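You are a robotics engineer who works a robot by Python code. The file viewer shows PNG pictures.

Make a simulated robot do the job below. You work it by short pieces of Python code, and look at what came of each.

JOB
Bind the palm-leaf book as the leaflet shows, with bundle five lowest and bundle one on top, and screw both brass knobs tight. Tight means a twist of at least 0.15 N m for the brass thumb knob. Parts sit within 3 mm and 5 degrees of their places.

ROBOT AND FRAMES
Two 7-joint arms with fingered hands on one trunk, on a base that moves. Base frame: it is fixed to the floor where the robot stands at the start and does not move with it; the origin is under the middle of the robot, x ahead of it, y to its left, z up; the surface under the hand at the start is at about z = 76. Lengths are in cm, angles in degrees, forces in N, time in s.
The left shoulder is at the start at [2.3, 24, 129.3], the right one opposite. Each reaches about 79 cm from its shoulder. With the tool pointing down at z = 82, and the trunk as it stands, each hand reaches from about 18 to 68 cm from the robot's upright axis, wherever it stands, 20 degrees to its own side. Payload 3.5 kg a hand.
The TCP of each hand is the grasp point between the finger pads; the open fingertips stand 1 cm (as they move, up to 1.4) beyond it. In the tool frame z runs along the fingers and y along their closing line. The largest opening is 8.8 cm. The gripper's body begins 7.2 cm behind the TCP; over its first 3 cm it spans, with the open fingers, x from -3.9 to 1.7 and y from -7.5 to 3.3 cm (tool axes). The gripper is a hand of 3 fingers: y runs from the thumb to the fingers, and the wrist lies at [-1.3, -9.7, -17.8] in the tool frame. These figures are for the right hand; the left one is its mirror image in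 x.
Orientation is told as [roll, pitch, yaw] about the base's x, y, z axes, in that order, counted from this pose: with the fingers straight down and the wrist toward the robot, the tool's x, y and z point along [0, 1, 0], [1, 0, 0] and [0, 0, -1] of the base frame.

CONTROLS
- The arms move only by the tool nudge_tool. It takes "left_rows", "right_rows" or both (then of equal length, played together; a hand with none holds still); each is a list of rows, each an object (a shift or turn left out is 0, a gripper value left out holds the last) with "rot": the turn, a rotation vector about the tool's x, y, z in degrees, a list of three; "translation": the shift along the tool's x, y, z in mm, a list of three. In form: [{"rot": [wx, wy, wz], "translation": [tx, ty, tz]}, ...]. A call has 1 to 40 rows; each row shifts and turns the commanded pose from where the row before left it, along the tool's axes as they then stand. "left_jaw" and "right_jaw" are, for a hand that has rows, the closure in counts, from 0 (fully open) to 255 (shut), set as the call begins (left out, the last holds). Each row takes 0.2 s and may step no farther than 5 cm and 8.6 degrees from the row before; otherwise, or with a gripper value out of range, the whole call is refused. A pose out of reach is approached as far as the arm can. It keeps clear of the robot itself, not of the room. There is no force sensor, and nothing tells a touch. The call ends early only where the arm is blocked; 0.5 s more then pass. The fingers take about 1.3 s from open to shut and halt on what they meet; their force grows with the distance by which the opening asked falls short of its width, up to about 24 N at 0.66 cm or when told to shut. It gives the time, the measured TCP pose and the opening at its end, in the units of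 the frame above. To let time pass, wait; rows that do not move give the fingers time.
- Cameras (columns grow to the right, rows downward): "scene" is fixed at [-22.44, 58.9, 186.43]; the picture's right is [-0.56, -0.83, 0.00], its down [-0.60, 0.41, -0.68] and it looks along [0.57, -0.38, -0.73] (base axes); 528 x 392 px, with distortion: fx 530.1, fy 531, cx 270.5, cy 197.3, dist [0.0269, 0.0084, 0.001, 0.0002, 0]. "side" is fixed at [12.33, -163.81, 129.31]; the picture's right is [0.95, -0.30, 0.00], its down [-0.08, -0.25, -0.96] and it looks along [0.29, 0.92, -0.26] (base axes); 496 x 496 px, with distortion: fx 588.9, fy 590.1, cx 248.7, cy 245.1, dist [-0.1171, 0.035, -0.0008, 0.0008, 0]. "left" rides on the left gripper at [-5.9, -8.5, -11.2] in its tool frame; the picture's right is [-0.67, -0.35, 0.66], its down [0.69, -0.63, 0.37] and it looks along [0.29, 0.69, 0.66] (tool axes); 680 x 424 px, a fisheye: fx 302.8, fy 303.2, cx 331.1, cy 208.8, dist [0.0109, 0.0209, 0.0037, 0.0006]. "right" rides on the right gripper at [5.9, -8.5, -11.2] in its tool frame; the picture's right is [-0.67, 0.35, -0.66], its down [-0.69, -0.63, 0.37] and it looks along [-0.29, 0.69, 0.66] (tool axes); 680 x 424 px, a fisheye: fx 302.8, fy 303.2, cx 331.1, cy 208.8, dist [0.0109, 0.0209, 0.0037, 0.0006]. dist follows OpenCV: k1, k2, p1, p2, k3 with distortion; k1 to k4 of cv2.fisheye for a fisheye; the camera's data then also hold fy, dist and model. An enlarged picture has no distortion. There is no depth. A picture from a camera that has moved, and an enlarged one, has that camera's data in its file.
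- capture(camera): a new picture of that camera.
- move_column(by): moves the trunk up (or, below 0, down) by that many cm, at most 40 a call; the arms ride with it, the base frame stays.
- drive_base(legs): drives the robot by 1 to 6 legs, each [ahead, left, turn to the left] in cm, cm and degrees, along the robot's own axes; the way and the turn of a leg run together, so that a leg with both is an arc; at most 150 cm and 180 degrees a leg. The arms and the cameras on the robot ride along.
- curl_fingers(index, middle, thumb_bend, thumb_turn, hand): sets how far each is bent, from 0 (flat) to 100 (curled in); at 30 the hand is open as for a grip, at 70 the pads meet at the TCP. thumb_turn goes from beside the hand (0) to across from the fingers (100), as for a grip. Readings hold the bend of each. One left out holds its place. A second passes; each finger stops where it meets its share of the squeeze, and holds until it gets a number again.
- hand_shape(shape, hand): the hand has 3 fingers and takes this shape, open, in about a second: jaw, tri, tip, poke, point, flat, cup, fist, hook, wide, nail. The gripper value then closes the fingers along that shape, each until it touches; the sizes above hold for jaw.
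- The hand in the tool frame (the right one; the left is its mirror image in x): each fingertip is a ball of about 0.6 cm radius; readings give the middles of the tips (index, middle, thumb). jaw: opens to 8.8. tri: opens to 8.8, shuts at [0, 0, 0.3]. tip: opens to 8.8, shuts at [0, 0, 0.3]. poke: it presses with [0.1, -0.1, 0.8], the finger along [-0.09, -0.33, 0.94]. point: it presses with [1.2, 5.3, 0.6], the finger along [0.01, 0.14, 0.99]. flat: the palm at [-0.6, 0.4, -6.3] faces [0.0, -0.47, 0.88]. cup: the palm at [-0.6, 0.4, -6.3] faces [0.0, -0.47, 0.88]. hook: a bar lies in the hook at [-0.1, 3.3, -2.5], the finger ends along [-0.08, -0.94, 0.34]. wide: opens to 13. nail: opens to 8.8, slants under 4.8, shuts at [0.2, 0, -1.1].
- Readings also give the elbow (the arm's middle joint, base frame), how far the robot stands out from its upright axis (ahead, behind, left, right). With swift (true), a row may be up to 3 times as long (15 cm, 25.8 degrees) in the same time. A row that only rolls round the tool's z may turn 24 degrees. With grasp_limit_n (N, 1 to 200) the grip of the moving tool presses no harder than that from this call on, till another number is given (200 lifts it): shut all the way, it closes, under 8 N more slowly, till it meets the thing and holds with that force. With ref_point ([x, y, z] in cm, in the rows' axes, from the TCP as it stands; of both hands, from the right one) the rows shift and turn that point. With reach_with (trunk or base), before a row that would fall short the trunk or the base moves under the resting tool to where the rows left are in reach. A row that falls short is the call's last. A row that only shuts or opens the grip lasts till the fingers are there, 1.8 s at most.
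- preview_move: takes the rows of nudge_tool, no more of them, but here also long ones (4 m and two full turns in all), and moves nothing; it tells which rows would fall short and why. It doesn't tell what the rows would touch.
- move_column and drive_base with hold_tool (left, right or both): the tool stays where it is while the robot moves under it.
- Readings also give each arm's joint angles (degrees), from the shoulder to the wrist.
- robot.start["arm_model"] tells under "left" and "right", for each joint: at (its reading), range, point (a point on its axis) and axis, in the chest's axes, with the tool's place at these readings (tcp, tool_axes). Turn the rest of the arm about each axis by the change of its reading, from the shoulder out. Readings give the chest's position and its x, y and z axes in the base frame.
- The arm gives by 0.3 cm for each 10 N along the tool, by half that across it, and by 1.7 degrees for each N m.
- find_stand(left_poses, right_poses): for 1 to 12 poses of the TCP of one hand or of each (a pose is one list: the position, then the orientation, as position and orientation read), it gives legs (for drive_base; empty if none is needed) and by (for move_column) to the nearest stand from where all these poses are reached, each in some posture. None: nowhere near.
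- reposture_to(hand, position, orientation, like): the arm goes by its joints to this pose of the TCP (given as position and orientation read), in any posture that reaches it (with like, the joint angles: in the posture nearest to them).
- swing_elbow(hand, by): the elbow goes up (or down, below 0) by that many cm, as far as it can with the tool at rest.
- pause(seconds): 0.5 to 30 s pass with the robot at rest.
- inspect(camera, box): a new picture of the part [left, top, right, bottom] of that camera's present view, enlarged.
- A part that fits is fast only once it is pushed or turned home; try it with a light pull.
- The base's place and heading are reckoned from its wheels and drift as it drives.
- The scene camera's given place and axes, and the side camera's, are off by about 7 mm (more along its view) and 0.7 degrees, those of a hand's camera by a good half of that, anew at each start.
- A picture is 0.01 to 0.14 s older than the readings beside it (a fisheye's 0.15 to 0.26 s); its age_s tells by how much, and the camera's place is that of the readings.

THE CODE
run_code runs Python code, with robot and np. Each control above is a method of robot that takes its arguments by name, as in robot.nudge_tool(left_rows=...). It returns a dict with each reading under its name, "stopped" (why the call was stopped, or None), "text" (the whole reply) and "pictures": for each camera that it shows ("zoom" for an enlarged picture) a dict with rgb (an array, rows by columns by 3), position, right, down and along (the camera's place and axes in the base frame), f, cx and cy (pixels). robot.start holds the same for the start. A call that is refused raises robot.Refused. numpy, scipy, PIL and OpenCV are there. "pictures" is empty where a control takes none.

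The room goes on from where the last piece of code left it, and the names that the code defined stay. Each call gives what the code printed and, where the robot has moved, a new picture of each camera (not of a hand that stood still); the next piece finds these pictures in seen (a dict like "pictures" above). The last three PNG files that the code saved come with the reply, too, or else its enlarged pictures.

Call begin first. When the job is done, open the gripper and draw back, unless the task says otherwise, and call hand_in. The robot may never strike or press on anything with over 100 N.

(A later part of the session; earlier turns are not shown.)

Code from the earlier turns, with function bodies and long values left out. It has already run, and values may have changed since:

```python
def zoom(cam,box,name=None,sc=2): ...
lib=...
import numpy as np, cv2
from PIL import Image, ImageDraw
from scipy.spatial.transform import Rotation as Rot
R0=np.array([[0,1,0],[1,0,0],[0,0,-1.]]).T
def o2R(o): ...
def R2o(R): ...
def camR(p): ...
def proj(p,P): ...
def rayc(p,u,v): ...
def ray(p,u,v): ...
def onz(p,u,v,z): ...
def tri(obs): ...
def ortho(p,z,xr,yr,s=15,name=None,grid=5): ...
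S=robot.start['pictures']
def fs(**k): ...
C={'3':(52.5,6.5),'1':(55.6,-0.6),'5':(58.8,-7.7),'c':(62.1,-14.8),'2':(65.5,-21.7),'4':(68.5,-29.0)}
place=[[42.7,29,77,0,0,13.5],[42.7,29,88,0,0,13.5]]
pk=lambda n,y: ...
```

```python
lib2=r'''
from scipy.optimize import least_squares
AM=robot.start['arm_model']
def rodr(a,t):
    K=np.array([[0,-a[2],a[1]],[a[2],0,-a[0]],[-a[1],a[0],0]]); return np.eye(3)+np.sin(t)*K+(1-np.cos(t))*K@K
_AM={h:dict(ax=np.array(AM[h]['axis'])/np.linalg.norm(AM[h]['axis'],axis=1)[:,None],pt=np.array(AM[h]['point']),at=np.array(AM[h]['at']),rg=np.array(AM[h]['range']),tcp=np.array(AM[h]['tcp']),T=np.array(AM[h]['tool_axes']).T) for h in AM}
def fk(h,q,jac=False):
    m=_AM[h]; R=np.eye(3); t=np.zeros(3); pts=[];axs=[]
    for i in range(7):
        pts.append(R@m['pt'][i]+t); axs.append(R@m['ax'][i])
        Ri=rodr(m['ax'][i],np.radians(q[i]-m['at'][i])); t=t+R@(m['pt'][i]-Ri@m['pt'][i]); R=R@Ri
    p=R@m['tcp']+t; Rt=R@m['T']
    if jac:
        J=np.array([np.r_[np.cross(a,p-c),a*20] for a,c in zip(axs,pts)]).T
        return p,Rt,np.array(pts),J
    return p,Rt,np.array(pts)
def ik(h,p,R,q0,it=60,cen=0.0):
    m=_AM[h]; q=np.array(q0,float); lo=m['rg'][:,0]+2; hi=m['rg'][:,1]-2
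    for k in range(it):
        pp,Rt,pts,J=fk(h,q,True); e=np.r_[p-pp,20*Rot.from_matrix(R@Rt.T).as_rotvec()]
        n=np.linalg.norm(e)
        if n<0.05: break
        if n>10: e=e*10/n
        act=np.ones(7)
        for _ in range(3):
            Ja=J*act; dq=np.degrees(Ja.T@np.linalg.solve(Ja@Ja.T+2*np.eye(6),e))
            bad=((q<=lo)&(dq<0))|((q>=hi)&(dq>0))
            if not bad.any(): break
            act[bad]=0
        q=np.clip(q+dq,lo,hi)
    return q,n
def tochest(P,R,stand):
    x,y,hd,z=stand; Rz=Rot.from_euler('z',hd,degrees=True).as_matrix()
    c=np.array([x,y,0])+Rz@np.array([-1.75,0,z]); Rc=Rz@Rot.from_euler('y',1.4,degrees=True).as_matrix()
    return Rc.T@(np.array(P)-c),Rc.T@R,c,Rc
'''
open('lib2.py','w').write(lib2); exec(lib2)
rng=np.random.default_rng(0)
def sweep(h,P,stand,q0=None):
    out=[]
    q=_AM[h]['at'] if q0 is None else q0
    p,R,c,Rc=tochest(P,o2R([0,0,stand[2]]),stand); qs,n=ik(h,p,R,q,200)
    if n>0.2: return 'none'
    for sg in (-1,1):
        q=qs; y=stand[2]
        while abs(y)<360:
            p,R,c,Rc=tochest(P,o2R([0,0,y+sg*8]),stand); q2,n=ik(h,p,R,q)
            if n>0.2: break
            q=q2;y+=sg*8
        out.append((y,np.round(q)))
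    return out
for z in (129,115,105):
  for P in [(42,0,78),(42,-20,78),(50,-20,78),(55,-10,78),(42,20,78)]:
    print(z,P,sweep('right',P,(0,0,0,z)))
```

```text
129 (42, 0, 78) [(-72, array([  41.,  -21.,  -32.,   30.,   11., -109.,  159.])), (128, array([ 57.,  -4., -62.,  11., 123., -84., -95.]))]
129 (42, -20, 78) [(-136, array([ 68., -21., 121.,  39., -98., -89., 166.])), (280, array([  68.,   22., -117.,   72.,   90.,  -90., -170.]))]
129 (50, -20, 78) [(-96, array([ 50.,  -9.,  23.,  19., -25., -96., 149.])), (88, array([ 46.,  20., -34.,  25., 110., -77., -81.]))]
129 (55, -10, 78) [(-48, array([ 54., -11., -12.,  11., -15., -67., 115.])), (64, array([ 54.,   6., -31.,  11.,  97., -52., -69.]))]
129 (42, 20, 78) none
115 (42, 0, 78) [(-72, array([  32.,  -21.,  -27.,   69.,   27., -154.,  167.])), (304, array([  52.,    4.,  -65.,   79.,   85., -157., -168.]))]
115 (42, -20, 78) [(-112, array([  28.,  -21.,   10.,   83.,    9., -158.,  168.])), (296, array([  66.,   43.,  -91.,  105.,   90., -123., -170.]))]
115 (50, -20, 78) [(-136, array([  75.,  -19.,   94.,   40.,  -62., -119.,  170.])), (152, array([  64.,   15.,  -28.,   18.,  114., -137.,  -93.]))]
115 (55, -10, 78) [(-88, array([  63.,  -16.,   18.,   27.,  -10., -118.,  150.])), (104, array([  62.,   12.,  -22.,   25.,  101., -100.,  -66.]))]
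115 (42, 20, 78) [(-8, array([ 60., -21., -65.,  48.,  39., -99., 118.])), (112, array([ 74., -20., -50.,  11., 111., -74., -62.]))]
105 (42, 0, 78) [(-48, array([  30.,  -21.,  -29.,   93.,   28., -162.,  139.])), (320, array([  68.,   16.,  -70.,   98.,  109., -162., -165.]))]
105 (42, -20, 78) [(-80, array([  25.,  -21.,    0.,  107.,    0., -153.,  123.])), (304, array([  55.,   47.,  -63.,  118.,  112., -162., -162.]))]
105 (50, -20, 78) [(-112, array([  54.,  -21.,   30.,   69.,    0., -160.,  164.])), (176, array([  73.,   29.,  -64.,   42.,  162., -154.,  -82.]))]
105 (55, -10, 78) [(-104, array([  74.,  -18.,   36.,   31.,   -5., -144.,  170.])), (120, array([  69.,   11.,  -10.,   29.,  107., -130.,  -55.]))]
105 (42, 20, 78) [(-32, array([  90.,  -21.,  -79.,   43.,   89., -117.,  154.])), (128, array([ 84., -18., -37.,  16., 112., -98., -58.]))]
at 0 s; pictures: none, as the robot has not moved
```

```python
lib3=r'''
ST={'r':robot.start}
def upd(r):
    if 'left_position' in r: ST['r']=r
    if r.get('stopped'): print('STOPPED:',r['stopped'])
    return r
def pose(h):
    r=ST['r']; return np.array(r[h+'_position'],float),o2R(r[h+'_orientation'])
def show(h=None):
    r=ST['r']
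    for k in ([h] if h else ['left','right']):
        print(k,r[k+'_position'],r[k+'_orientation'],'gap',r[k+'_finger_gap'],'q',r[k+'_joint angles'],'elb',r[k+'_elbow'])
def mkrows(p0,Ra,p1,Rb,step=3.0,astep=7.0,n=None):
    w=Rot.from_matrix(Ra.T@Rb).as_rotvec(); d=np.array(p1,float)-p0
    if n is None: n=int(max(1,np.ceil(np.linalg.norm(d)/step),np.ceil(np.degrees(np.linalg.norm(w))/astep)))
    rows=[];R=Ra.copy()
    for i in range(n):
        rows.append({'translation':[float(x) for x in R.T@d/n*10],'rot':[float(x) for x in np.degrees(w)/n]}); R=R@Rot.from_rotvec(w/n).as_matrix()
    return rows
def asR(o,R):
    if o is None: return R
    o=np.array(o,float)
    if o.ndim==0: return o2R([0,0,float(o)])
    return o if o.ndim==2 else o2R(o)
def pathrows(h,wps,step=3.0,astep=7.0):
    p,R=pose(h); rows=[]
    for P,o in wps:
        P=p if P is None else np.array(P,float); R1=asR(o,R); rows+=mkrows(p,R,P,R1,step,astep); p,R=P,R1
    return rows
def play(h,rows,**k):
    for i in range(0,len(rows),40):
        r=upd(robot.nudge_tool(**{h+'_rows':rows[i:i+40]},**k))
        if r.get('stopped'): break
    return r
def path(h,wps,step=3.0,astep=7.0,**k): return play(h,pathrows(h,wps,step,astep),**k)
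def goto(h,P=None,o=None,step=3.0,astep=7.0,**k): return path(h,[(P,o)],step,astep,**k)
def rel(h,d,step=3.0,**k):
    p,R=pose(h); return goto(h,p+np.array(d,float),None,step,**k)
def prev(h,wps):
    return robot.preview_move(**{h+'_rows':pathrows(h,wps,6,15)[:40]})['text']
def jaw(h,v,**k):
    return upd(robot.nudge_tool(**{h+'_rows':[{}],h+'_jaw':int(v)},**k))
def cap(cam):
    r=robot.capture(camera=cam); upd(r); return r['pictures'][cam]
def save(p,name,sc=2):
    im=Image.fromarray(p['rgb'] if isinstance(p,dict) else p); im=im.resize((int(im.width*sc),int(im.height*sc)),Image.LANCZOS); im.save(name)
'''
open('lib3.py','w').write(lib3); exec(lib3)
r=upd(robot.move_column(by=-10)); print(r['text'])
print(prev('right',[((50,-12,95),0)]))
r=goto('right',(50,-12,95),0); print(r['text']); print(r['pictures'].keys())
```

```text
time_s: 1.8
left_position: [39.24, 19.88, 97.67]
left_orientation: [0.2, 0.1, 0.1]
left_finger_gap: 8.77
left_shape: jaw
left_bend: [30.0, 30.0, 30.0, 97.0]
left_fingertips: [[-0.56, 4.85, 0.15], [0.99, 5.02, 0.34], [-0.04, -4.99, 0.15]]
left_joint angles: [22.3, -9.1, 3.5, 141.0, 63.3, -165.2, 68.5]
left_elbow: [15.09, 18.66, 90.89]
right_position: [52.92, -19.3, 95.98]
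right_orientation: [0.1, 0.0, 0.0]
right_finger_gap: 8.75
right_shape: jaw
right_bend: [30.0, 30.0, 30.0, 97.0]
right_fingertips: [[0.5, 4.95, 0.23], [-0.86, 5.0, 0.29], [0.05, -4.98, 0.16]]
right_joint angles: [38.4, -11.2, 15.4, 110.6, 30.4, -125.5, 34.9]
right_elbow: [21.73, -16.66, 94.63]
trunk travel left (down, up): [-26.6, 18.9]
robot x, y, heading: [-0.31, -0.17, 0.1]
stands out: [59.2, 23.0, 30.7, 31.2]
chest position: [0.19, 0.06, 119.06]
chest axes: [[0.9952, 0.0, -0.0977], [0.0, 1.0, 0.0], [0.0977, 0.0, 0.9952]]
every row is in reach
right fingertips at the last pose, as now bent (base frame): [[54.7, -11.4, 94.8], [54.8, -12.8, 94.7], [44.8, -11.9, 94.9]]
time_s: 3.5
left_position: [39.3, 19.82, 97.53]
left_orientation: [0.2, 0.3, 0.1]
left_finger_gap: 8.77
left_shape: jaw
left_bend: [30.0, 30.0, 30.0, 97.0]
left_fingertips: [[-0.56, 4.85, 0.15], [0.99, 5.02, 0.34], [-0.04, -4.99, 0.15]]
left_joint angles: [22.1, -8.8, 3.3, 140.9, 63.2, -164.9, 68.6]
left_elbow: [14.92, 18.71, 91.01]
right_position: [50.13, -11.91, 95.09]
right_orientation: [0.0, 0.1, 0.0]
right_finger_gap: 8.75
right_shape: jaw
right_bend: [30.0, 30.0, 30.0, 97.0]
right_fingertips: [[0.5, 4.95, 0.23], [-0.86, 5.0, 0.29], [0.05, -4.98, 0.16]]
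right_joint angles: [33.2, -7.3, -4.3, 113.0, 34.0, -129.3, 55.4]
right_elbow: [20.41, -18.19, 93.37]
right joints allow a turn about the tool's z of: [10.0, -160.0]
trunk travel left (down, up): [-26.6, 18.9]
robot x, y, heading: [-0.32, -0.17, 0.1]
stands out: [56.5, 23.0, 30.7, 30.8]
chest position: [0.16, 0.08, 119.07]
chest axes: [[0.9952, 0.0, -0.0975], [0.0, 1.0, -0.0002], [0.0975, 0.0002, 0.9952]]
dict_keys([])
at 3 s; pictures: scene, right, left, side
```

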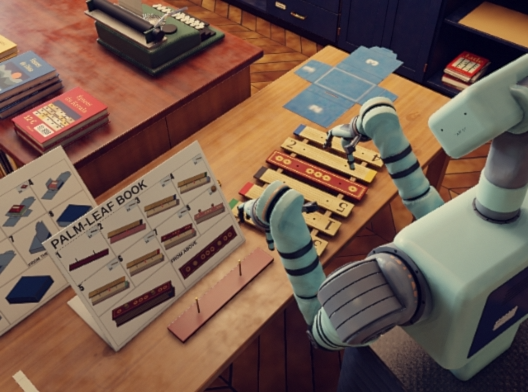

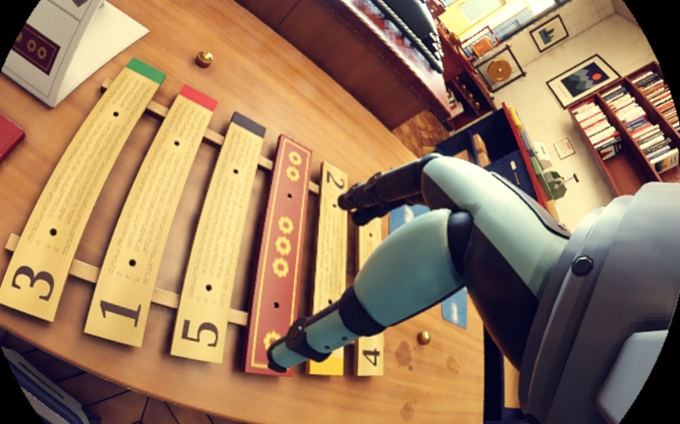

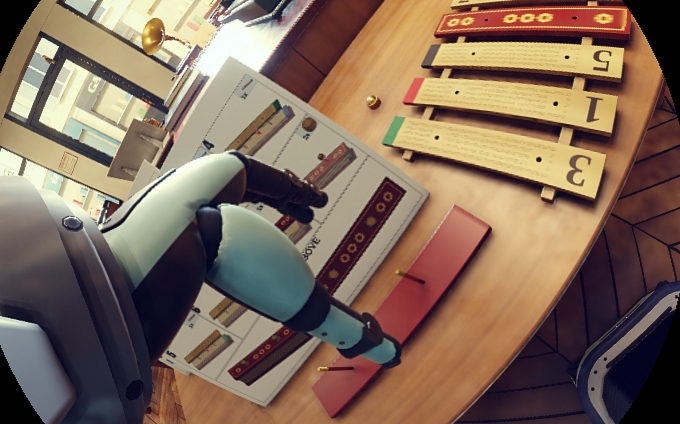

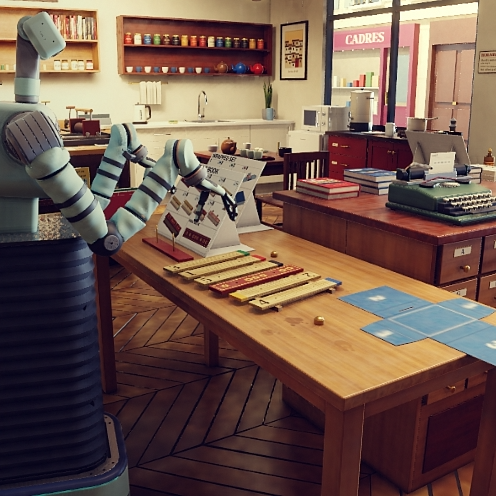

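```python
def snap(h,wait=0.6):
    if wait: upd(robot.pause(seconds=wait))
    r=robot.capture(camera=h); p=dict(r['pictures'][h])
    upd(r); p['tcp'],p['Rt']=pose(h); p['hand']=h
    return p
VR=[snap('right')]
print(robot.capture(camera='right').keys())
for P,o in [((55,-20,90),(0,0,20)),((55,-22,92),(0,0,50)),((50,-16,90),(0,0,80)),((48,-10,88),(0,0,60)),((50,-6,86),(0,0,25)),((52,-10,86),(0,0,0)),((54,-15,88),(0,0,-30)),((52,-14,93),(15,0,0)),((52,-14,93),(0,-20,10)),((50,-16,93),(-15,10,20))]:
    t=prev('right',[(P,o)])
    if not t.startswith('every'): print(P,o,t); continue
    goto('right',P,o); VR.append(snap('right')); print(P,o,VR[-1]['tcp'],R2o(VR[-1]['Rt']))
def sheet(ps,name,cols=3,sc=0.7):
    ims=[cv2.resize(p['rgb'] if isinstance(p,dict) else p,None,fx=sc,fy=sc,interpolation=cv2.INTER_AREA if sc<1 else cv2.INTER_CUBIC) for p in ps]
    h=max(i.shape[0] for i in ims); w=max(i.shape[1] for i in ims); rows=(len(ims)+cols-1)//cols
    out=np.zeros((rows*h,cols*w,3),np.uint8)
    for k,i in enumerate(ims): out[k//cols*h:k//cols*h+i.shape[0],k%cols*w:k%cols*w+i.shape[1]]=i
    Image.fromarray(out).save(name)
sheet(VR,'a.png')
for p in VR[:3]: print(p['Rt'].T@(p['position']-p['tcp']), (p['Rt'].T@camR(p)).T.ravel())
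```

```text
dict_keys(['stopped', 'text', 'taken', 'pictures'])
(55, -20, 90) (0, 0, 20) [ 54.78 -19.8   90.01] [ 0.1  0.  20.1]
(55, -22, 92) (0, 0, 50) [ 55.09 -22.32  91.97] [-0.1  0.1 50.1]
(50, -16, 90) (0, 0, 80) [ 49.74 -15.91  89.99] [-0.2  0.  79.7]
(48, -10, 88) (0, 0, 60) [48.1  -9.98 87.88] [ 0.2 -0.1 60. ]
(50, -6, 86) (0, 0, 25) [49.83 -6.17 86.13] [-0.3  0.3 25.4]
(52, -10, 86) (0, 0, 0) [52.11 -9.74 86.17] [ 0.1  0.1 -0.4]
(54, -15, 88) (0, 0, -30) [ 54.13 -15.17  87.95] [  0.3  -0.4 -29.9]
(52, -14, 93) (15, 0, 0) [ 51.94 -14.    92.88] [14.8  0.3 -0.3]
(52, -14, 93) (0, -20, 10) [ 51.94 -13.96  93.07] [  0.3 -19.7  10.2]
(50, -16, 93) (-15, 10, 20) [ 49.97 -15.96  92.98] [-15.2   9.8  20.1]
[  5.92  -8.49 -11.41] [-0.67  0.35 -0.66 -0.69 -0.63  0.37 -0.29  0.69  0.66]
[  5.88  -8.54 -11.28] [-0.67  0.35 -0.66 -0.69 -0.63  0.36 -0.29  0.69  0.66]
[  5.86  -8.56 -11.38] [-0.67  0.35 -0.65 -0.68 -0.63  0.37 -0.28  0.69  0.66]
at 25 s; pictures: scene, right, side, a.png
```

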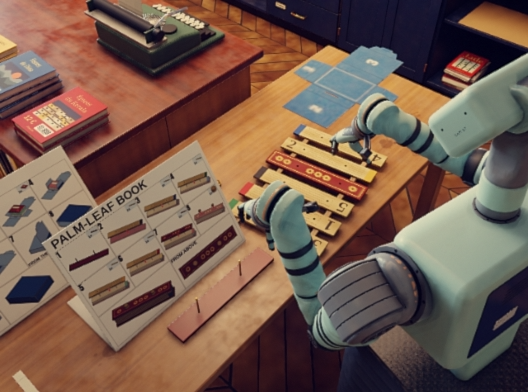

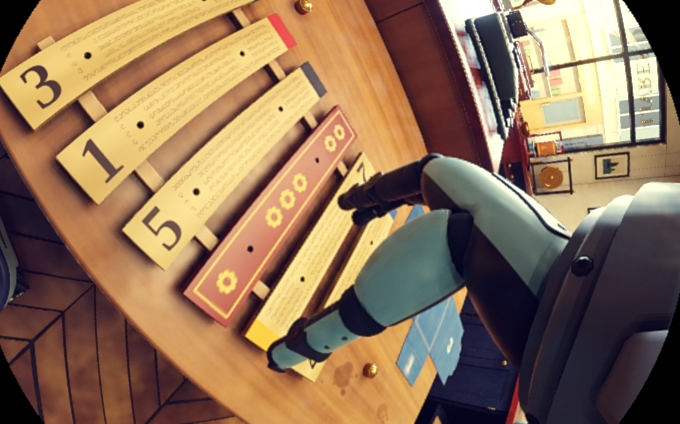

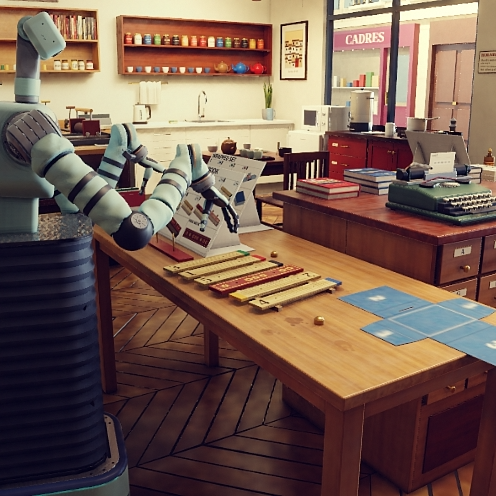

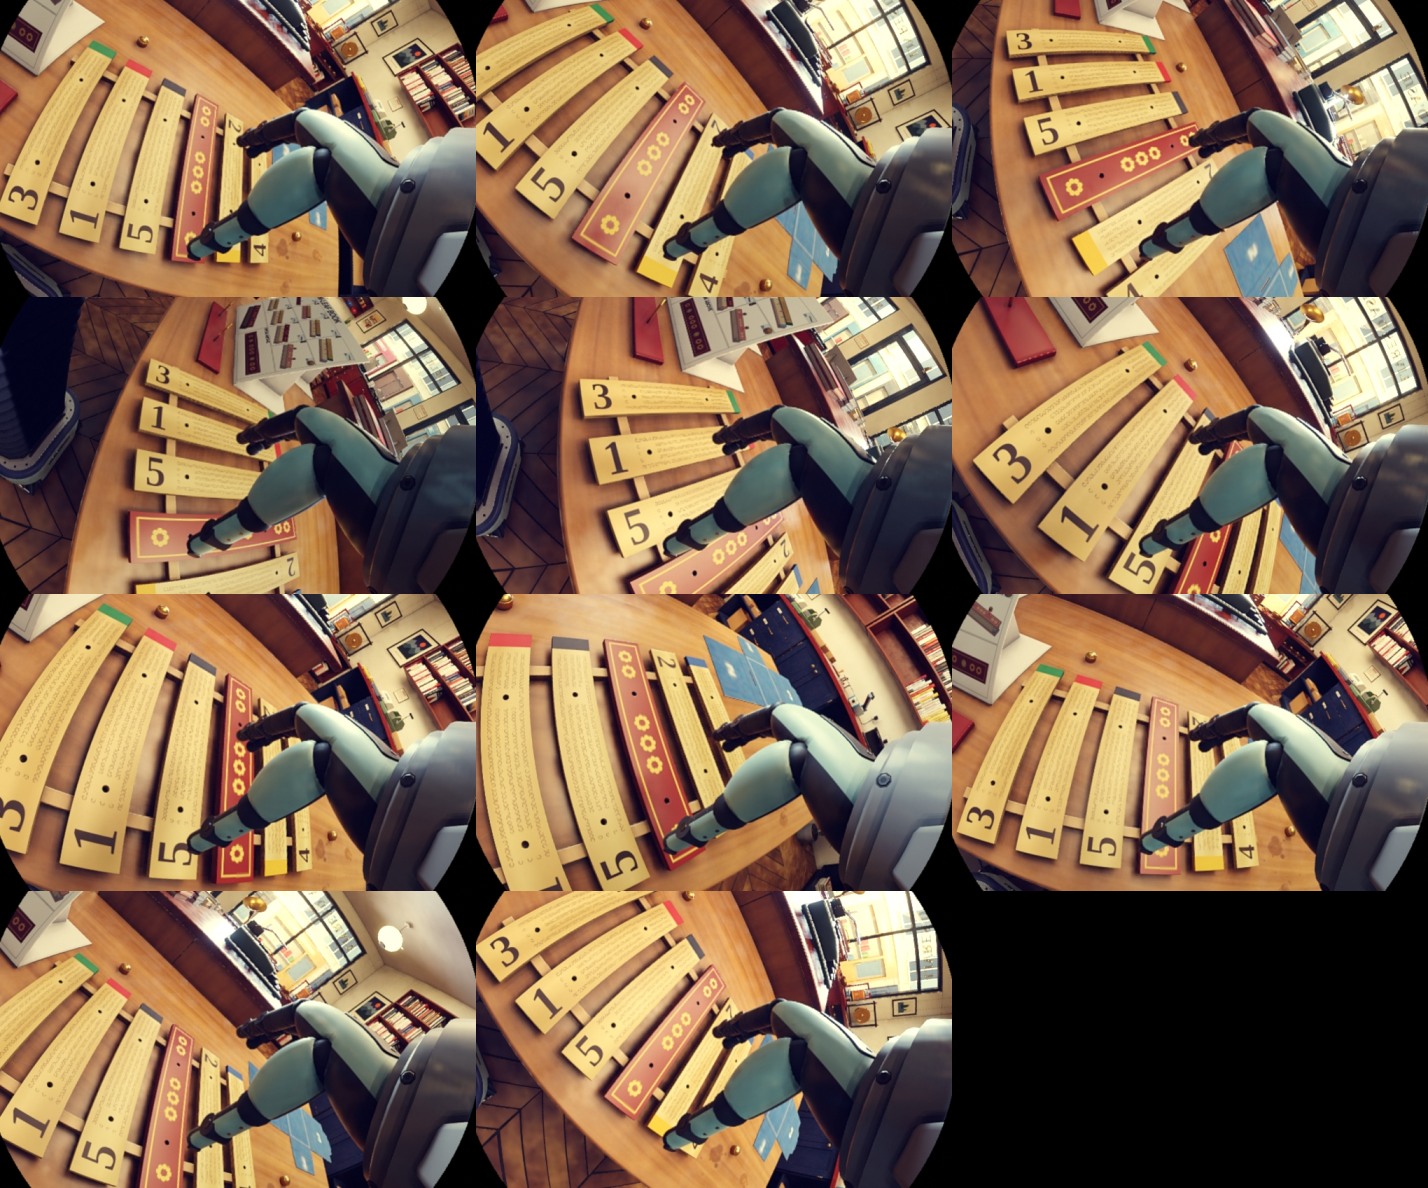

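```python
H0={'3a':(58.2,9.1),'3b':(45.3,3.3),'1a':(61.4,2.0),'1b':(48.5,-3.8),'5a':(64.6,-5.1),'5b':(51.6,-10.9),'ca':(67.9,-12.3),'cb':(54.9,-18.1),'2a':(59.9,-24.3),'2b':(72.8,-18.5),'4a':(74.2,-26.4),'4b':(61.2,-32.3)}
def patch(p,C,ex,ey,half=1.0,s=40):
    n=int(2*half*s)+1; a=(np.arange(n)-(n-1)/2)/s
    A,B=np.meshgrid(a,a); P=np.array(C)+A.ravel()[:,None]*np.array(ex)+B.ravel()[:,None]*np.array(ey)
    uv=proj(p,P).astype(np.float32)
    im=cv2.remap(p['rgb'],uv[:,0].reshape(A.shape),uv[:,1].reshape(A.shape),cv2.INTER_CUBIC)
    return im,a,uv
def findhole(p,C,ex=(0,-1,0),ey=(-1,0,0),half=1.2,s=40):
    im,a,uv=patch(p,C,ex,ey,half,s)
    Hh,W=p['rgb'].shape[:2]
    if uv.min()<1 or uv[:,0].max()>W-2 or uv[:,1].max()>Hh-2: return None
    g=cv2.GaussianBlur(im[:,:,0].astype(np.float32),(0,0),1.5); bg=np.median(g); mn=g.min()
    if bg-mn<50: return None
    th=(bg+mn)/2
    n,lab,st,ce=cv2.connectedComponentsWithStats((g<th).astype(np.uint8))
    best=None
    for k in range(1,n):
        x,y,w,h,ar=st[k]
        if x==0 or y==0 or x+w==len(a) or y+h==len(a): continue
        d=2*np.sqrt(ar/np.pi)/s
        if d<0.45 or d>1.1 or max(w,h)/min(w,h)>1.5: continue
        dd=np.hypot(*(ce[k]-(len(a)-1)/2))
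        if best is None or dd<best[0]: best=(dd,k,d)
    if best is None: return None
    c=(ce[best[1]]-(len(a)-1)/2)/s; P=np.array(C)+c[0]*np.array(ex)+c[1]*np.array(ey)
    return proj(p,P)[0],P,best[2],im
def corrected(p,x):
    q=dict(p); R=camR(p); q['position']=np.array(p['position'])+R@x[:3]; R2=R@Rot.from_rotvec(np.radians(x[3:6])).as_matrix()
    q['right'],q['down'],q['along']=R2.T; return q
def detect(V):
    obs=[]
    for i,p in enumerate(V):
        for k,c in H0.items():
            f=findhole(p,(c[0],c[1],77.5))
            if f: obs.append((i,k,f[0],f[2]))
    return obs
obsR=detect(VR); print(len(obsR), np.median([o[3] for o in obsR]))
keys=list(H0)
def BA(V,obs,perpose=False):
    def res(x):
        Q=[corrected(p,x[:6]) for p in V]; P=x[6:6+36].reshape(12,3); r=[]
        if perpose:
            D=x[42:].reshape(-1,6); Q=[corrected(q,d) for q,d in zip(Q,D)]; r.append((D/np.array([.03]*3+[.05]*3)).ravel()*0.25)
        for i,k,uv,d in obs: r.append(proj(Q[i],P[keys.index(k)])[0]-uv)
        r.append((P-np.array([[*H0[k],77.5] for k in keys])).ravel()*0.01)
        return np.concatenate(r)
    x0=np.r_[np.zeros(6),np.array([[*H0[k],77.5] for k in keys]).ravel(),np.zeros(6*len(V) if perpose else 0)]
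    s=least_squares(res,x0,loss='soft_l1',f_scale=0.5)
    r=s.fun[6*len(V) if perpose else 0:][:2*len(obs)].reshape(-1,2)
    return s.x,r
x,r=BA(VR,obsR); print(x[:6]); print(x[6:42].reshape(12,3)); print(np.sqrt((r**2).mean()),np.median(np.abs(r)))
for i in range(len(VR)): print(i,r[[o[0]==i for o in obsR]].mean(0),r[[o[0]==i for o in obsR]].std(0))
x2,r2=BA(VR,obsR,True); print(x2[:6]); print(x2[6:42].reshape(12,3)); print(x2[42:].reshape(-1,6)); print(np.sqrt((r2**2).mean()),np.median(np.abs(r2)))
```

```text
92 0.5722422341514104
[-0.11  0.   -0.22  0.04  0.15  0.26]
[[ 57.85   8.85  78.2 ]
 [ 45.13   3.12  78.24]
 [ 61.12   1.95  78.02]
 [ 48.27  -3.82  78.1 ]
 [ 64.29  -5.1   77.99]
 [ 51.42 -10.83  78.04]
 [ 67.44 -12.15  78.16]
 [ 54.59 -17.89  78.2 ]
 [ 59.58 -24.15  77.99]
 [ 72.42 -18.36  78.04]
 [ 74.19 -26.54  77.7 ]
 [ 60.92 -32.04  77.88]]
0.644115031862326 0.3823399916408192
0 [-0.12  0.79] [0.31 0.37]
1 [ 0.33 -1.17] [0.23 0.29]
2 [-0.18  0.27] [0.19 0.22]
3 [-1.08  0.33] [0.3  0.09]
4 [0.56 0.45] [0.26 0.27]
5 [-0.33 -0.13] [0.27 0.15]
6 [0.03 0.09] [0.14 0.17]
7 [-0.    1.14] [0.59 0.37]
8 [ 0.38 -0.91] [0.26 0.19]
9 [ 0.14 -0.37] [0.14 0.31]
10 [-0.3  -0.64] [0.64 0.42]
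[-0.2  -0.09 -0.2  -0.12  0.25  0.22]
[[ 57.96   8.94  78.04]
 [ 45.18   3.24  78.06]
 [ 61.1    1.94  78.02]
 [ 48.29  -3.77  78.03]
 [ 64.23  -5.09  78.03]
 [ 51.43 -10.8   77.99]
 [ 67.42 -12.14  78.17]
 [ 54.58 -17.85  78.17]
 [ 59.56 -24.11  77.95]
 [ 72.4  -18.4   77.97]
 [ 73.76 -26.29  77.92]
 [ 60.91 -32.03  77.88]]
[[-0.03  0.04  0.03 -0.03 -0.03 -0.06]
 [ 0.04 -0.06 -0.03  0.09  0.01  0.03]
 [-0.01  0.    0.01 -0.03 -0.    0.01]
 [-0.06  0.03  0.02 -0.04 -0.08  0.02]
 [ 0.03  0.03  0.01 -0.02  0.05 -0.05]
 [-0.02 -0.01 -0.01  0.02 -0.01  0.01]
 [ 0.01  0.01  0.   -0.02  0.01  0.03]
 [-0.02  0.1   0.09 -0.07 -0.03 -0.03]
 [ 0.03 -0.07 -0.02  0.05  0.05  0.04]
 [ 0.   -0.02  0.    0.    0.02  0.02]
 [ 0.01 -0.03 -0.16  0.09  0.01 -0.02]]
0.09008535429641187 0.05840146438782057
at 25 s; pictures: none, as the robot has not moved
```

```python
XC={'right':x2[:6].copy()}
HP={k:x2[6:42].reshape(12,3)[i] for i,k in enumerate(keys)}
goto('right',(45,-30,96),0)
VL=[snap('left')]
for P,o in [((42,10,92),(0,0,0)),((46,6,88),(0,0,-20)),((48,4,88),(0,0,-60)),((50,0,88),(0,0,-35)),((50,0,87),(0,0,10)),((48,4,92),(-15,0,0)),((46,6,92),(0,-20,-10)),((46,6,92),(15,10,-20)),((42,15,90),(0,0,20)),((42,22,90),(0,0,40)),((42,29,88),(0,0,13)),((42,36,88),(0,0,-20)),((42,36,90),(0,0,-55))]:
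    t=prev('left',[(P,o)])
    if not t.startswith('every'): print(P,o,t); continue
    goto('left',P,o); VL.append(snap('left')); print(P,o,VL[-1]['tcp'],R2o(VL[-1]['Rt']))
sheet(VL,'a.png')
```

```text
(42, 10, 92) (0, 0, 0) [41.91 10.08 92.02] [0. 0. 0.]
(46, 6, 88) (0, 0, -20) [46.1   5.93 88.19] [ -0.3  -0.4 -19.9]
(48, 4, 88) (0, 0, -60) [48.2   3.97 88.31] [ -0.1   0.  -60.1]
(50, 0, 88) (0, 0, -35) [49.85 -0.02 87.75] [  0.1   0.1 -34.9]
(50, 0, 87) (0, 0, 10) [49.9   0.01 86.93] [ 0.1 -0.3  9.6]
(48, 4, 92) (-15, 0, 0) [48.27  4.08 91.88] [-14.9   0.    0.5]
(46, 6, 92) (0, -20, -10) [45.75  5.79 92.23] [ -0.3 -19.7 -10. ]
(46, 6, 92) (15, 10, -20) [46.13  6.13 91.94] [ 15.3   9.8 -20. ]
(42, 15, 90) (0, 0, 20) [41.83 14.93 90.08] [ 0.   0.  19.9]
(42, 22, 90) (0, 0, 40) [42.26 22.04 89.55] [-0.1  0.  39.9]
(42, 29, 88) (0, 0, 13) [42.14 29.14 88.44] [-0.3  0.1 13.2]
(42, 36, 88) (0, 0, -20) [41.78 35.91 87.83] [  0.    0.  -20.1]
(42, 36, 90) (0, 0, -55) [41.87 36.06 90.05] [  0.1   0.2 -55. ]
at 54 s; pictures: scene, right, left, side, a.png
```

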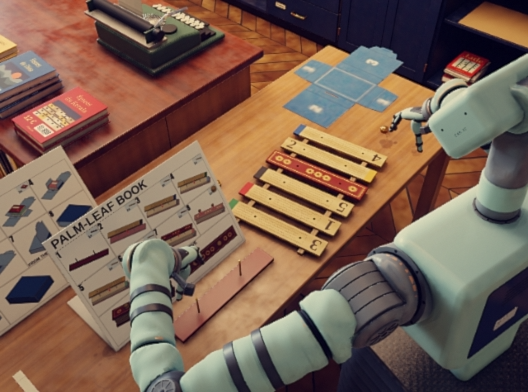

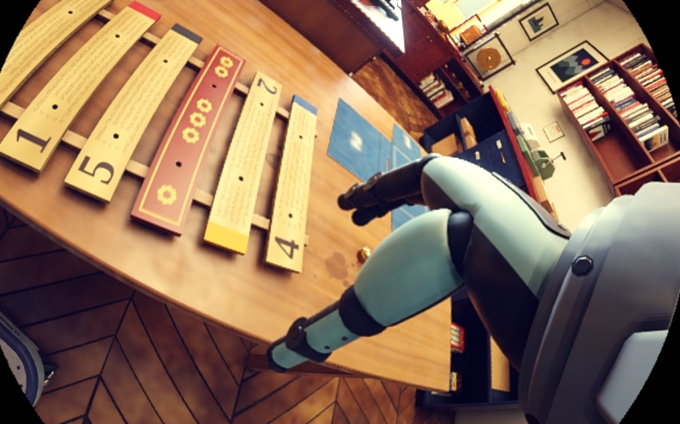

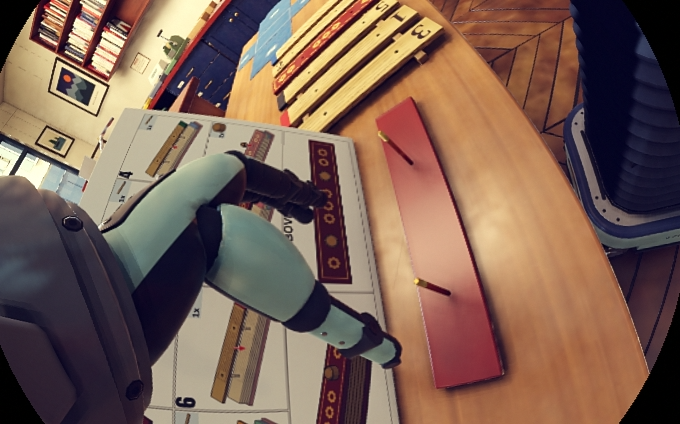

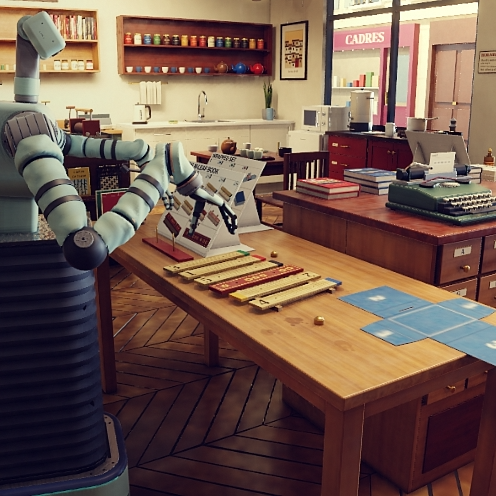

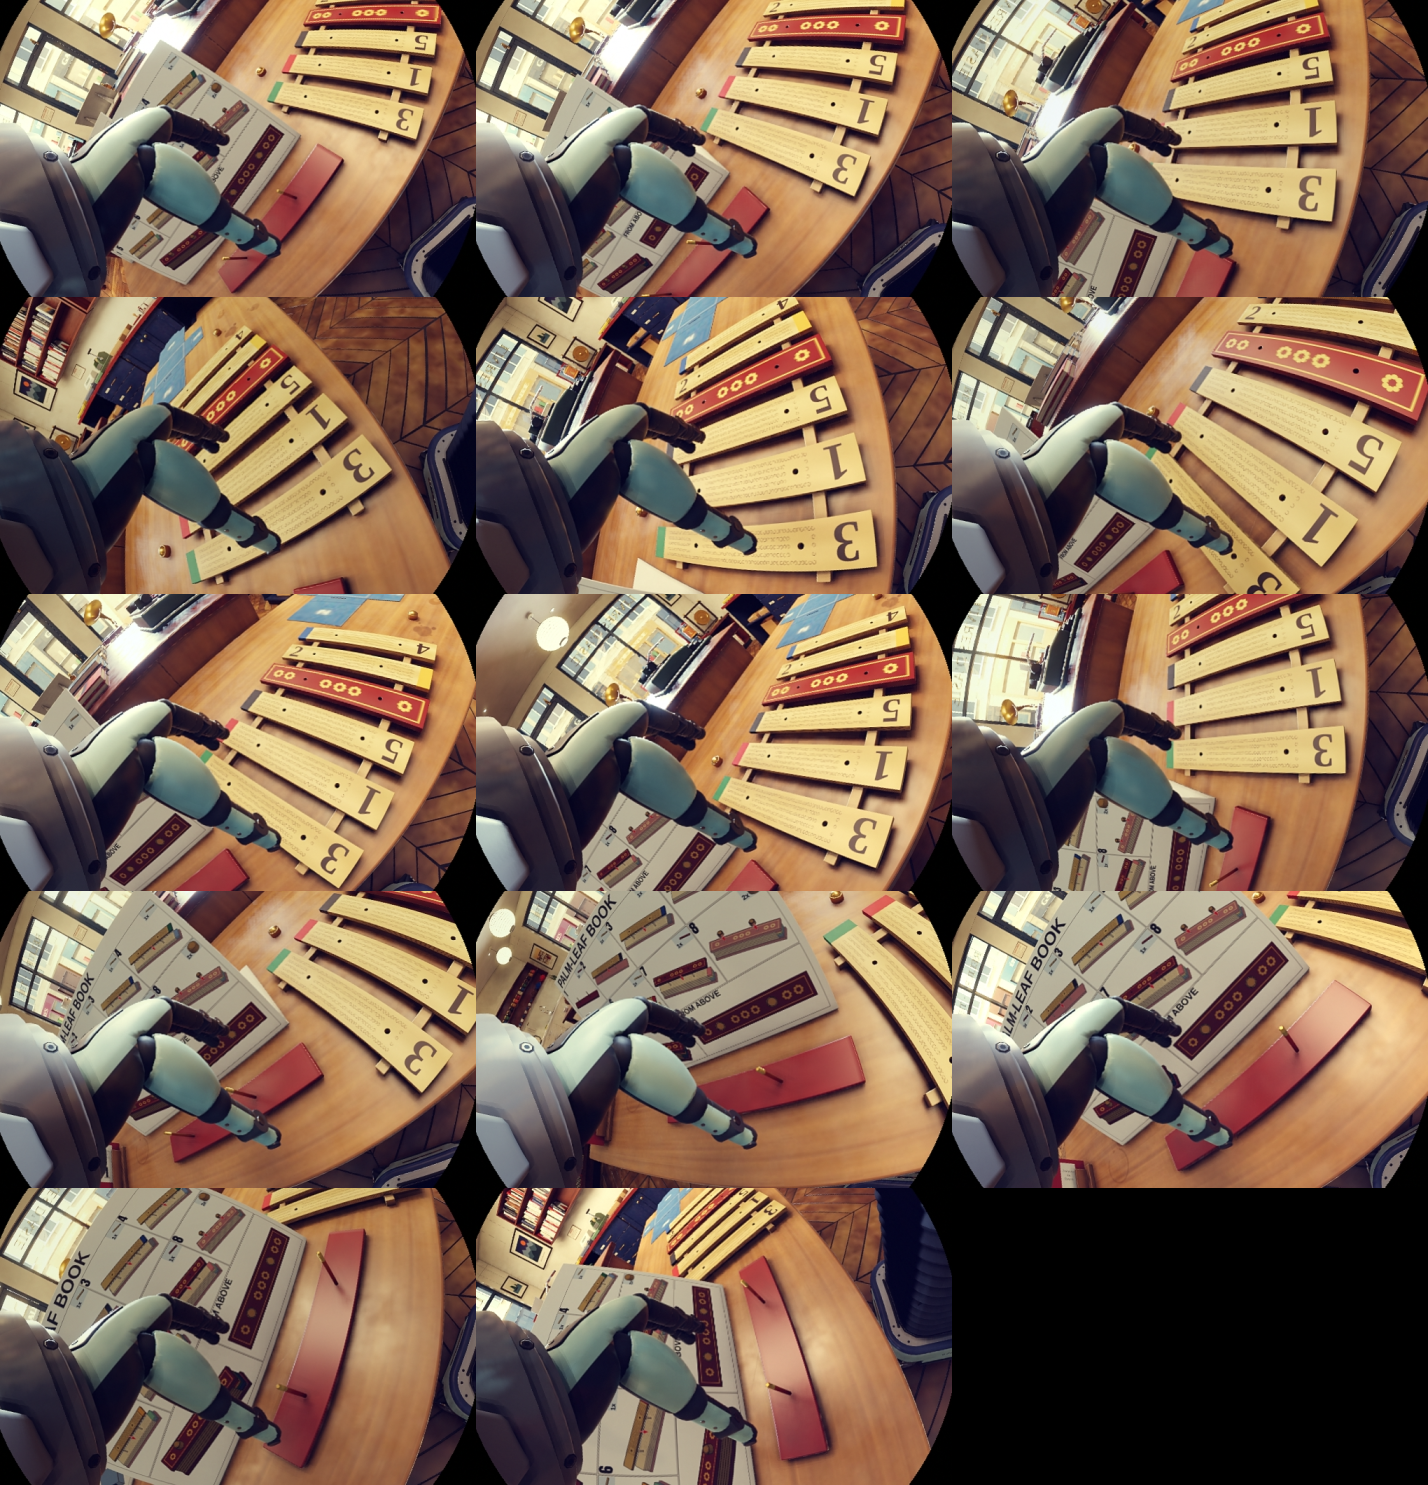

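```python
H0={k:tuple(HP[k][:2]) for k in keys}
def detect(V):
    obs=[]
    for i,p in enumerate(V):
        for k in keys:
            f=findhole(p,HP[k])
            if f: obs.append((i,k,f[0],f[2]))
    return obs
obsL=detect(VL); print(len(obsL), np.median([o[3] for o in obsL]))
xl,rl=BA(VL,obsL,True); print(xl[:6]); print(xl[6:42].reshape(12,3)-np.array([HP[k] for k in keys])); print(xl[42:].reshape(-1,6)); print(np.sqrt((rl**2).mean()),np.median(np.abs(rl)))
z1=zoom('left',[400,260,460,310],'a.png',1)
z2=zoom('left',[365,120,425,175],'b.png',1)
print({a:b for a,b in z1.items() if a!='rgb'}); print({a:b for a,b in VL[-1].items() if a!='rgb'})
```

```text
108 0.5798402362404962
[ 0.06  0.01  0.01 -0.05 -0.17  0.16]
[[-0.11  0.09 -0.1 ]
 [-0.1   0.11 -0.12]
 [-0.15  0.06 -0.04]
 [-0.09  0.1  -0.08]
 [-0.15  0.09 -0.04]
 [-0.1   0.11 -0.03]
 [-0.2   0.14  0.01]
 [-0.11  0.15 -0.02]
 [-0.21  0.27  0.08]
 [-0.4   0.26  0.11]
 [-0.37  0.31  0.11]
 [-0.22  0.33  0.12]]
[[ 0.01  0.02 -0.   -0.    0.03  0.02]
 [ 0.    0.04  0.01 -0.07  0.    0.01]
 [-0.   -0.03 -0.03  0.04 -0.01 -0.03]
 [ 0.02 -0.05 -0.02  0.06  0.05  0.  ]
 [-0.04  0.02  0.06 -0.01 -0.04  0.03]
 [ 0.    0.03 -0.01 -0.03  0.01  0.03]
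 [-0.    0.01 -0.02 -0.03 -0.   -0.07]
 [ 0.01  0.01  0.08 -0.03 -0.03  0.02]
 [ 0.   -0.03 -0.02  0.07  0.03  0.03]
 [-0.02 -0.03  0.02  0.02 -0.03 -0.03]
 [ 0.02 -0.   -0.02  0.01  0.03 -0.  ]
 [-0.01 -0.01  0.    0.01 -0.01 -0.01]
 [-0.02 -0.01  0.    0.01 -0.03 -0.02]
 [ 0.01  0.02 -0.   -0.03  0.01  0.02]]
0.08785570609510578 0.052558390160214685
{'position': array([ 32.18,  39.47, 101.28]), 'right': array([-0.75, -0.1 , -0.66]), 'down': array([ 0.2 ,  0.91, -0.36]), 'along': array([ 0.63, -0.4 , -0.66]), 'f': 2536.7, 'cx': -552.6, 'cy': -346.9, 'age_s': 0.186}
{'position': array([ 32.18,  39.47, 101.28]), 'right': array([-0.75, -0.1 , -0.66]), 'down': array([ 0.2 ,  0.91, -0.36]), 'along': array([ 0.63, -0.4 , -0.66]), 'f': 302.8, 'cx': 331.1, 'cy': 208.8, 'fy': 303.2, 'dist': array([0.01, 0.02, 0.  , 0.  ]), 'model': 'fisheye', 'age_s': 0.186, 'tcp': array([41.87, 36.06, 90.05]), 'Rt': array([[ 0.82,  0.57, -0.  ],
       [ 0.57, -0.82,  0.  ],
       [ 0.  , -0.  , -1.  ]]), 'hand': 'left'}
at 54 s; pictures: a.png, b.png
```

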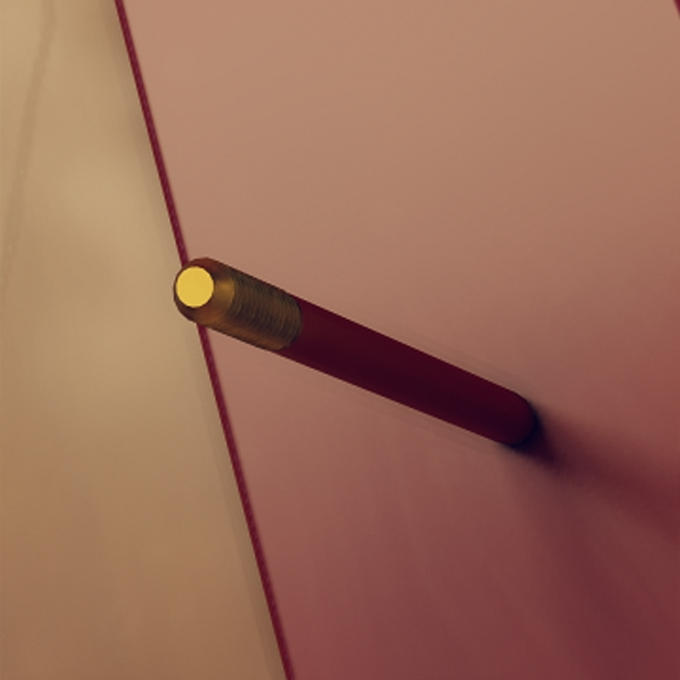

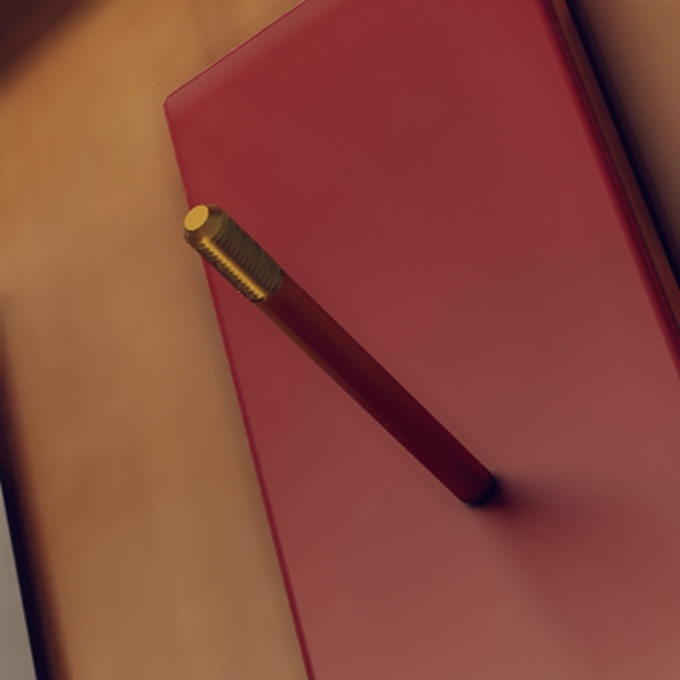

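```python
V=VR+VL; obs=obsR+[(i+len(VR),k,uv,d) for i,k,uv,d in obsL]
def resJ(x):
    P=x[12:48].reshape(12,3); D=x[48:].reshape(-1,6)
    Q=[corrected(corrected(p,x[:6] if p['hand']=='right' else x[6:12]),d) for p,d in zip(V,D)]
    r=[(D/np.array([.05]*3+[.08]*3)).ravel()*0.1]
    for i,k,uv,d in obs: r.append(proj(Q[i],P[keys.index(k)])[0]-uv)
    return np.concatenate(r)
x0=np.r_[XC['right'],xl[:6],np.array([HP[k] for k in keys]).ravel(),np.zeros(6*len(V))]
s=least_squares(resJ,x0,loss='soft_l1',f_scale=0.3,max_nfev=25); x=s.x
XC={'right':x[:6].copy(),'left':x[6:12].copy()}; print(XC)
HP={k:x[12:48].reshape(12,3)[i] for i,k in enumerate(keys)}; print(HP)
DJ=x[48:].reshape(-1,6); print(DJ.std(0))
for n in '315c24':
    d=HP[n+'a']-HP[n+'b']; print(n,np.linalg.norm(d),np.degrees(np.arctan2(d[1],d[0])))
def cor(p): return corrected(p,XC[p['hand']])
QV=[corrected(cor(p),d) for p,d in zip(V,DJ)]
# tcp from refined camera vs reading
for h in ('right','left'):
    A=np.array([p['Rt'].T@(q['position']-p['tcp']) for p,q in zip(V,QV) if p['hand']==h]); B=np.array([p['Rt'].T@(cor(p)['position']-p['tcp']) for p,q in zip(V,QV) if p['hand']==h])
    print(h,A.mean(0),A.std(0),B.std(0))
QL=QV[len(VR):]
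z1['hand']='left'; z2['hand']='left'
t1=onz(cor(z1),194,287,82); t2=onz(cor(z2),196,218,82); print(t1,t2)
def crops(Qs,P,name,half=14,sc=8):
    out=[]
    for q in Qs:
        u,v=proj(q,P)[0]; 
        M=np.array([[sc,0,half*sc-u*sc],[0,sc,half*sc-v*sc]],float)
        im=cv2.warpAffine(q['rgb'],M,(2*half*sc,2*half*sc),flags=cv2.INTER_CUBIC); cv2.drawMarker(im,(half*sc,half*sc),(0,255,255),cv2.MARKER_CROSS,10,1); out.append(im)
    sheet(out,name,7,1)
crops(QL,t1,'a.png'); crops(QL,t2,'b.png')
```

```text
{'right': array([-0.28, -0.09, -0.18, -0.16,  0.25,  0.12]), 'left': array([ 0.06, -0.05,  0.01, -0.05, -0.15,  0.16])}
{'3a': array([57.9 ,  8.96, 77.95]), '3b': array([45.12,  3.28, 77.92]), '1a': array([61.02,  1.94, 77.97]), '1b': array([48.25, -3.76, 77.94]), '5a': array([64.15, -5.08, 77.98]), '5b': array([ 51.38, -10.79,  77.94]), 'ca': array([ 67.33, -12.11,  78.14]), 'cb': array([ 54.53, -17.83,  78.13]), '2a': array([ 59.5 , -24.07,  77.93]), '2b': array([ 72.28, -18.35,  77.95]), '4a': array([ 73.59, -26.18,  77.96]), '4b': array([ 60.83, -31.95,  77.92])}
[0.04 0.05 0.07 0.05 0.04 0.04]
3 13.989332373491795 23.968456174649372
1 13.981114259440366 24.02508511155709
5 13.985950580575354 24.07134255410837
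c 14.012463428754264 24.086379119125134
2 13.995649845371771 -155.86580589566083
4 14.0013448917693 24.361252442317234
right [  6.17  -8.63 -11.25] [0.04 0.05 0.05] [0.06 0.07 0.1 ]
left [ -6.    -8.64 -11.21] [0.07 0.07 0.09] [0.08 0.1  0.11]
[41.6  35.32 82.  ] [45.21 20.82 82.  ]
at 54 s; pictures: a.png, b.png
```

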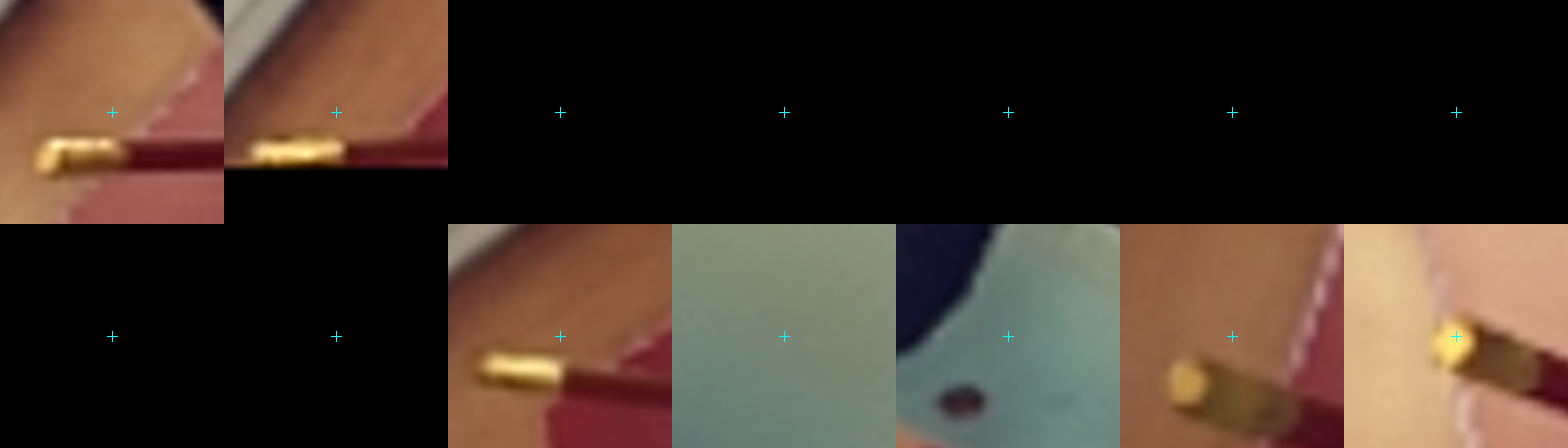

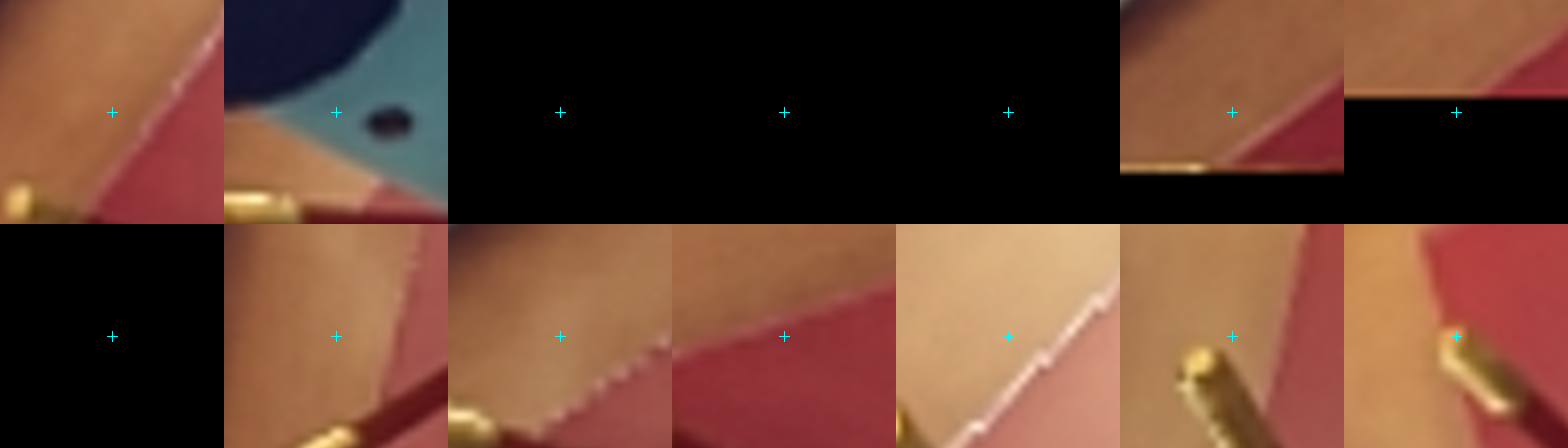

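```python
def off(q,P,du,dv,sc=8):
    u,v=proj(q,P)[0]; return (q,u+du/sc,v+dv/sc)
T1,e=tri([off(QL[0],t1,47-112,159-112),off(QL[12],t1,1186-1232,381-336),off(QL[13],t1,1454-1456,341-336)]); print(T1,e)
T2,e=tri([off(QL[0],t2,19-112,203-112),off(QL[12],t2,1200-1232,362-336),off(QL[13],t2,1454-1456,343-336)]); print(T2,e)
print(np.linalg.norm(T1-T2),np.degrees(np.arctan2(*(T2-T1)[1::-1])))
print(onz(cor(z1),512,420,76.8),onz(cor(z2),478,487,76.8))
def frame_view(q,O,ex,xr,yr,s=40,name=None,grid=1):
    ex=np.array(ex,float); ex/=np.linalg.norm(ex); ey=np.cross([0,0,1.],ex); ey/=np.linalg.norm(ey)
    a=np.arange(xr[0],xr[1],1/s); b=np.arange(yr[1],yr[0],-1/s); A,B=np.meshgrid(a,b)
    P=np.array(O)+A.ravel()[:,None]*ex+B.ravel()[:,None]*ey; uv=proj(q,P).astype(np.float32)
    im=cv2.remap(q['rgb'],uv[:,0].reshape(A.shape),uv[:,1].reshape(A.shape),cv2.INTER_CUBIC)
    I=Image.fromarray(im); D=ImageDraw.Draw(I,'RGBA')
    if grid:
        for x in np.arange(np.ceil(xr[0]),xr[1],grid):
            c=(x-xr[0])*s; D.line([(c,0),(c,I.height)],fill=(0,255,255,70)); D.text((c+2,2),'%g'%x)
        for y in np.arange(np.ceil(yr[0]),yr[1],grid):
            r=(yr[1]-y)*s; D.line([(0,r),(I.width,r)],fill=(0,255,255,70)); D.text((2,r),'%g'%y)
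    if name: I.save(name)
    return np.array(I)
O=(T1+T2)/2; ex=T2-T1; ex[2]=0
ims=[frame_view(QL[i],[O[0],O[1],76.8],ex,(-17,19),(-4.5,4.5)) for i in (0,11,12,13)]
sheet(ims,'a.png',1,1)
ims=[frame_view(QV[i],(HP[n+'a']+HP[n+'b'])/2,HP[n+'a']-HP[n+'b'],(-17,19),(-4.5,4.5)) for i,n in ((0,'5'),(1,'5'),(1,'c'),(len(VR)+2,'1'))]
sheet(ims,'b.png',1,1)
```

```text
[40.99 35.65 83.3 ] [0.031384041717416926, 0.01834692359994608, 0.013289748542245893]
[44.4  22.1  83.26] [0.023215314155965068, 0.02159584231922418, 0.023307800398265046]
13.970865215515865 -75.85606928872174
[41.05 35.56 76.8 ] [44.48 21.81 76.8 ]
at 54 s; pictures: a.png, b.png
```

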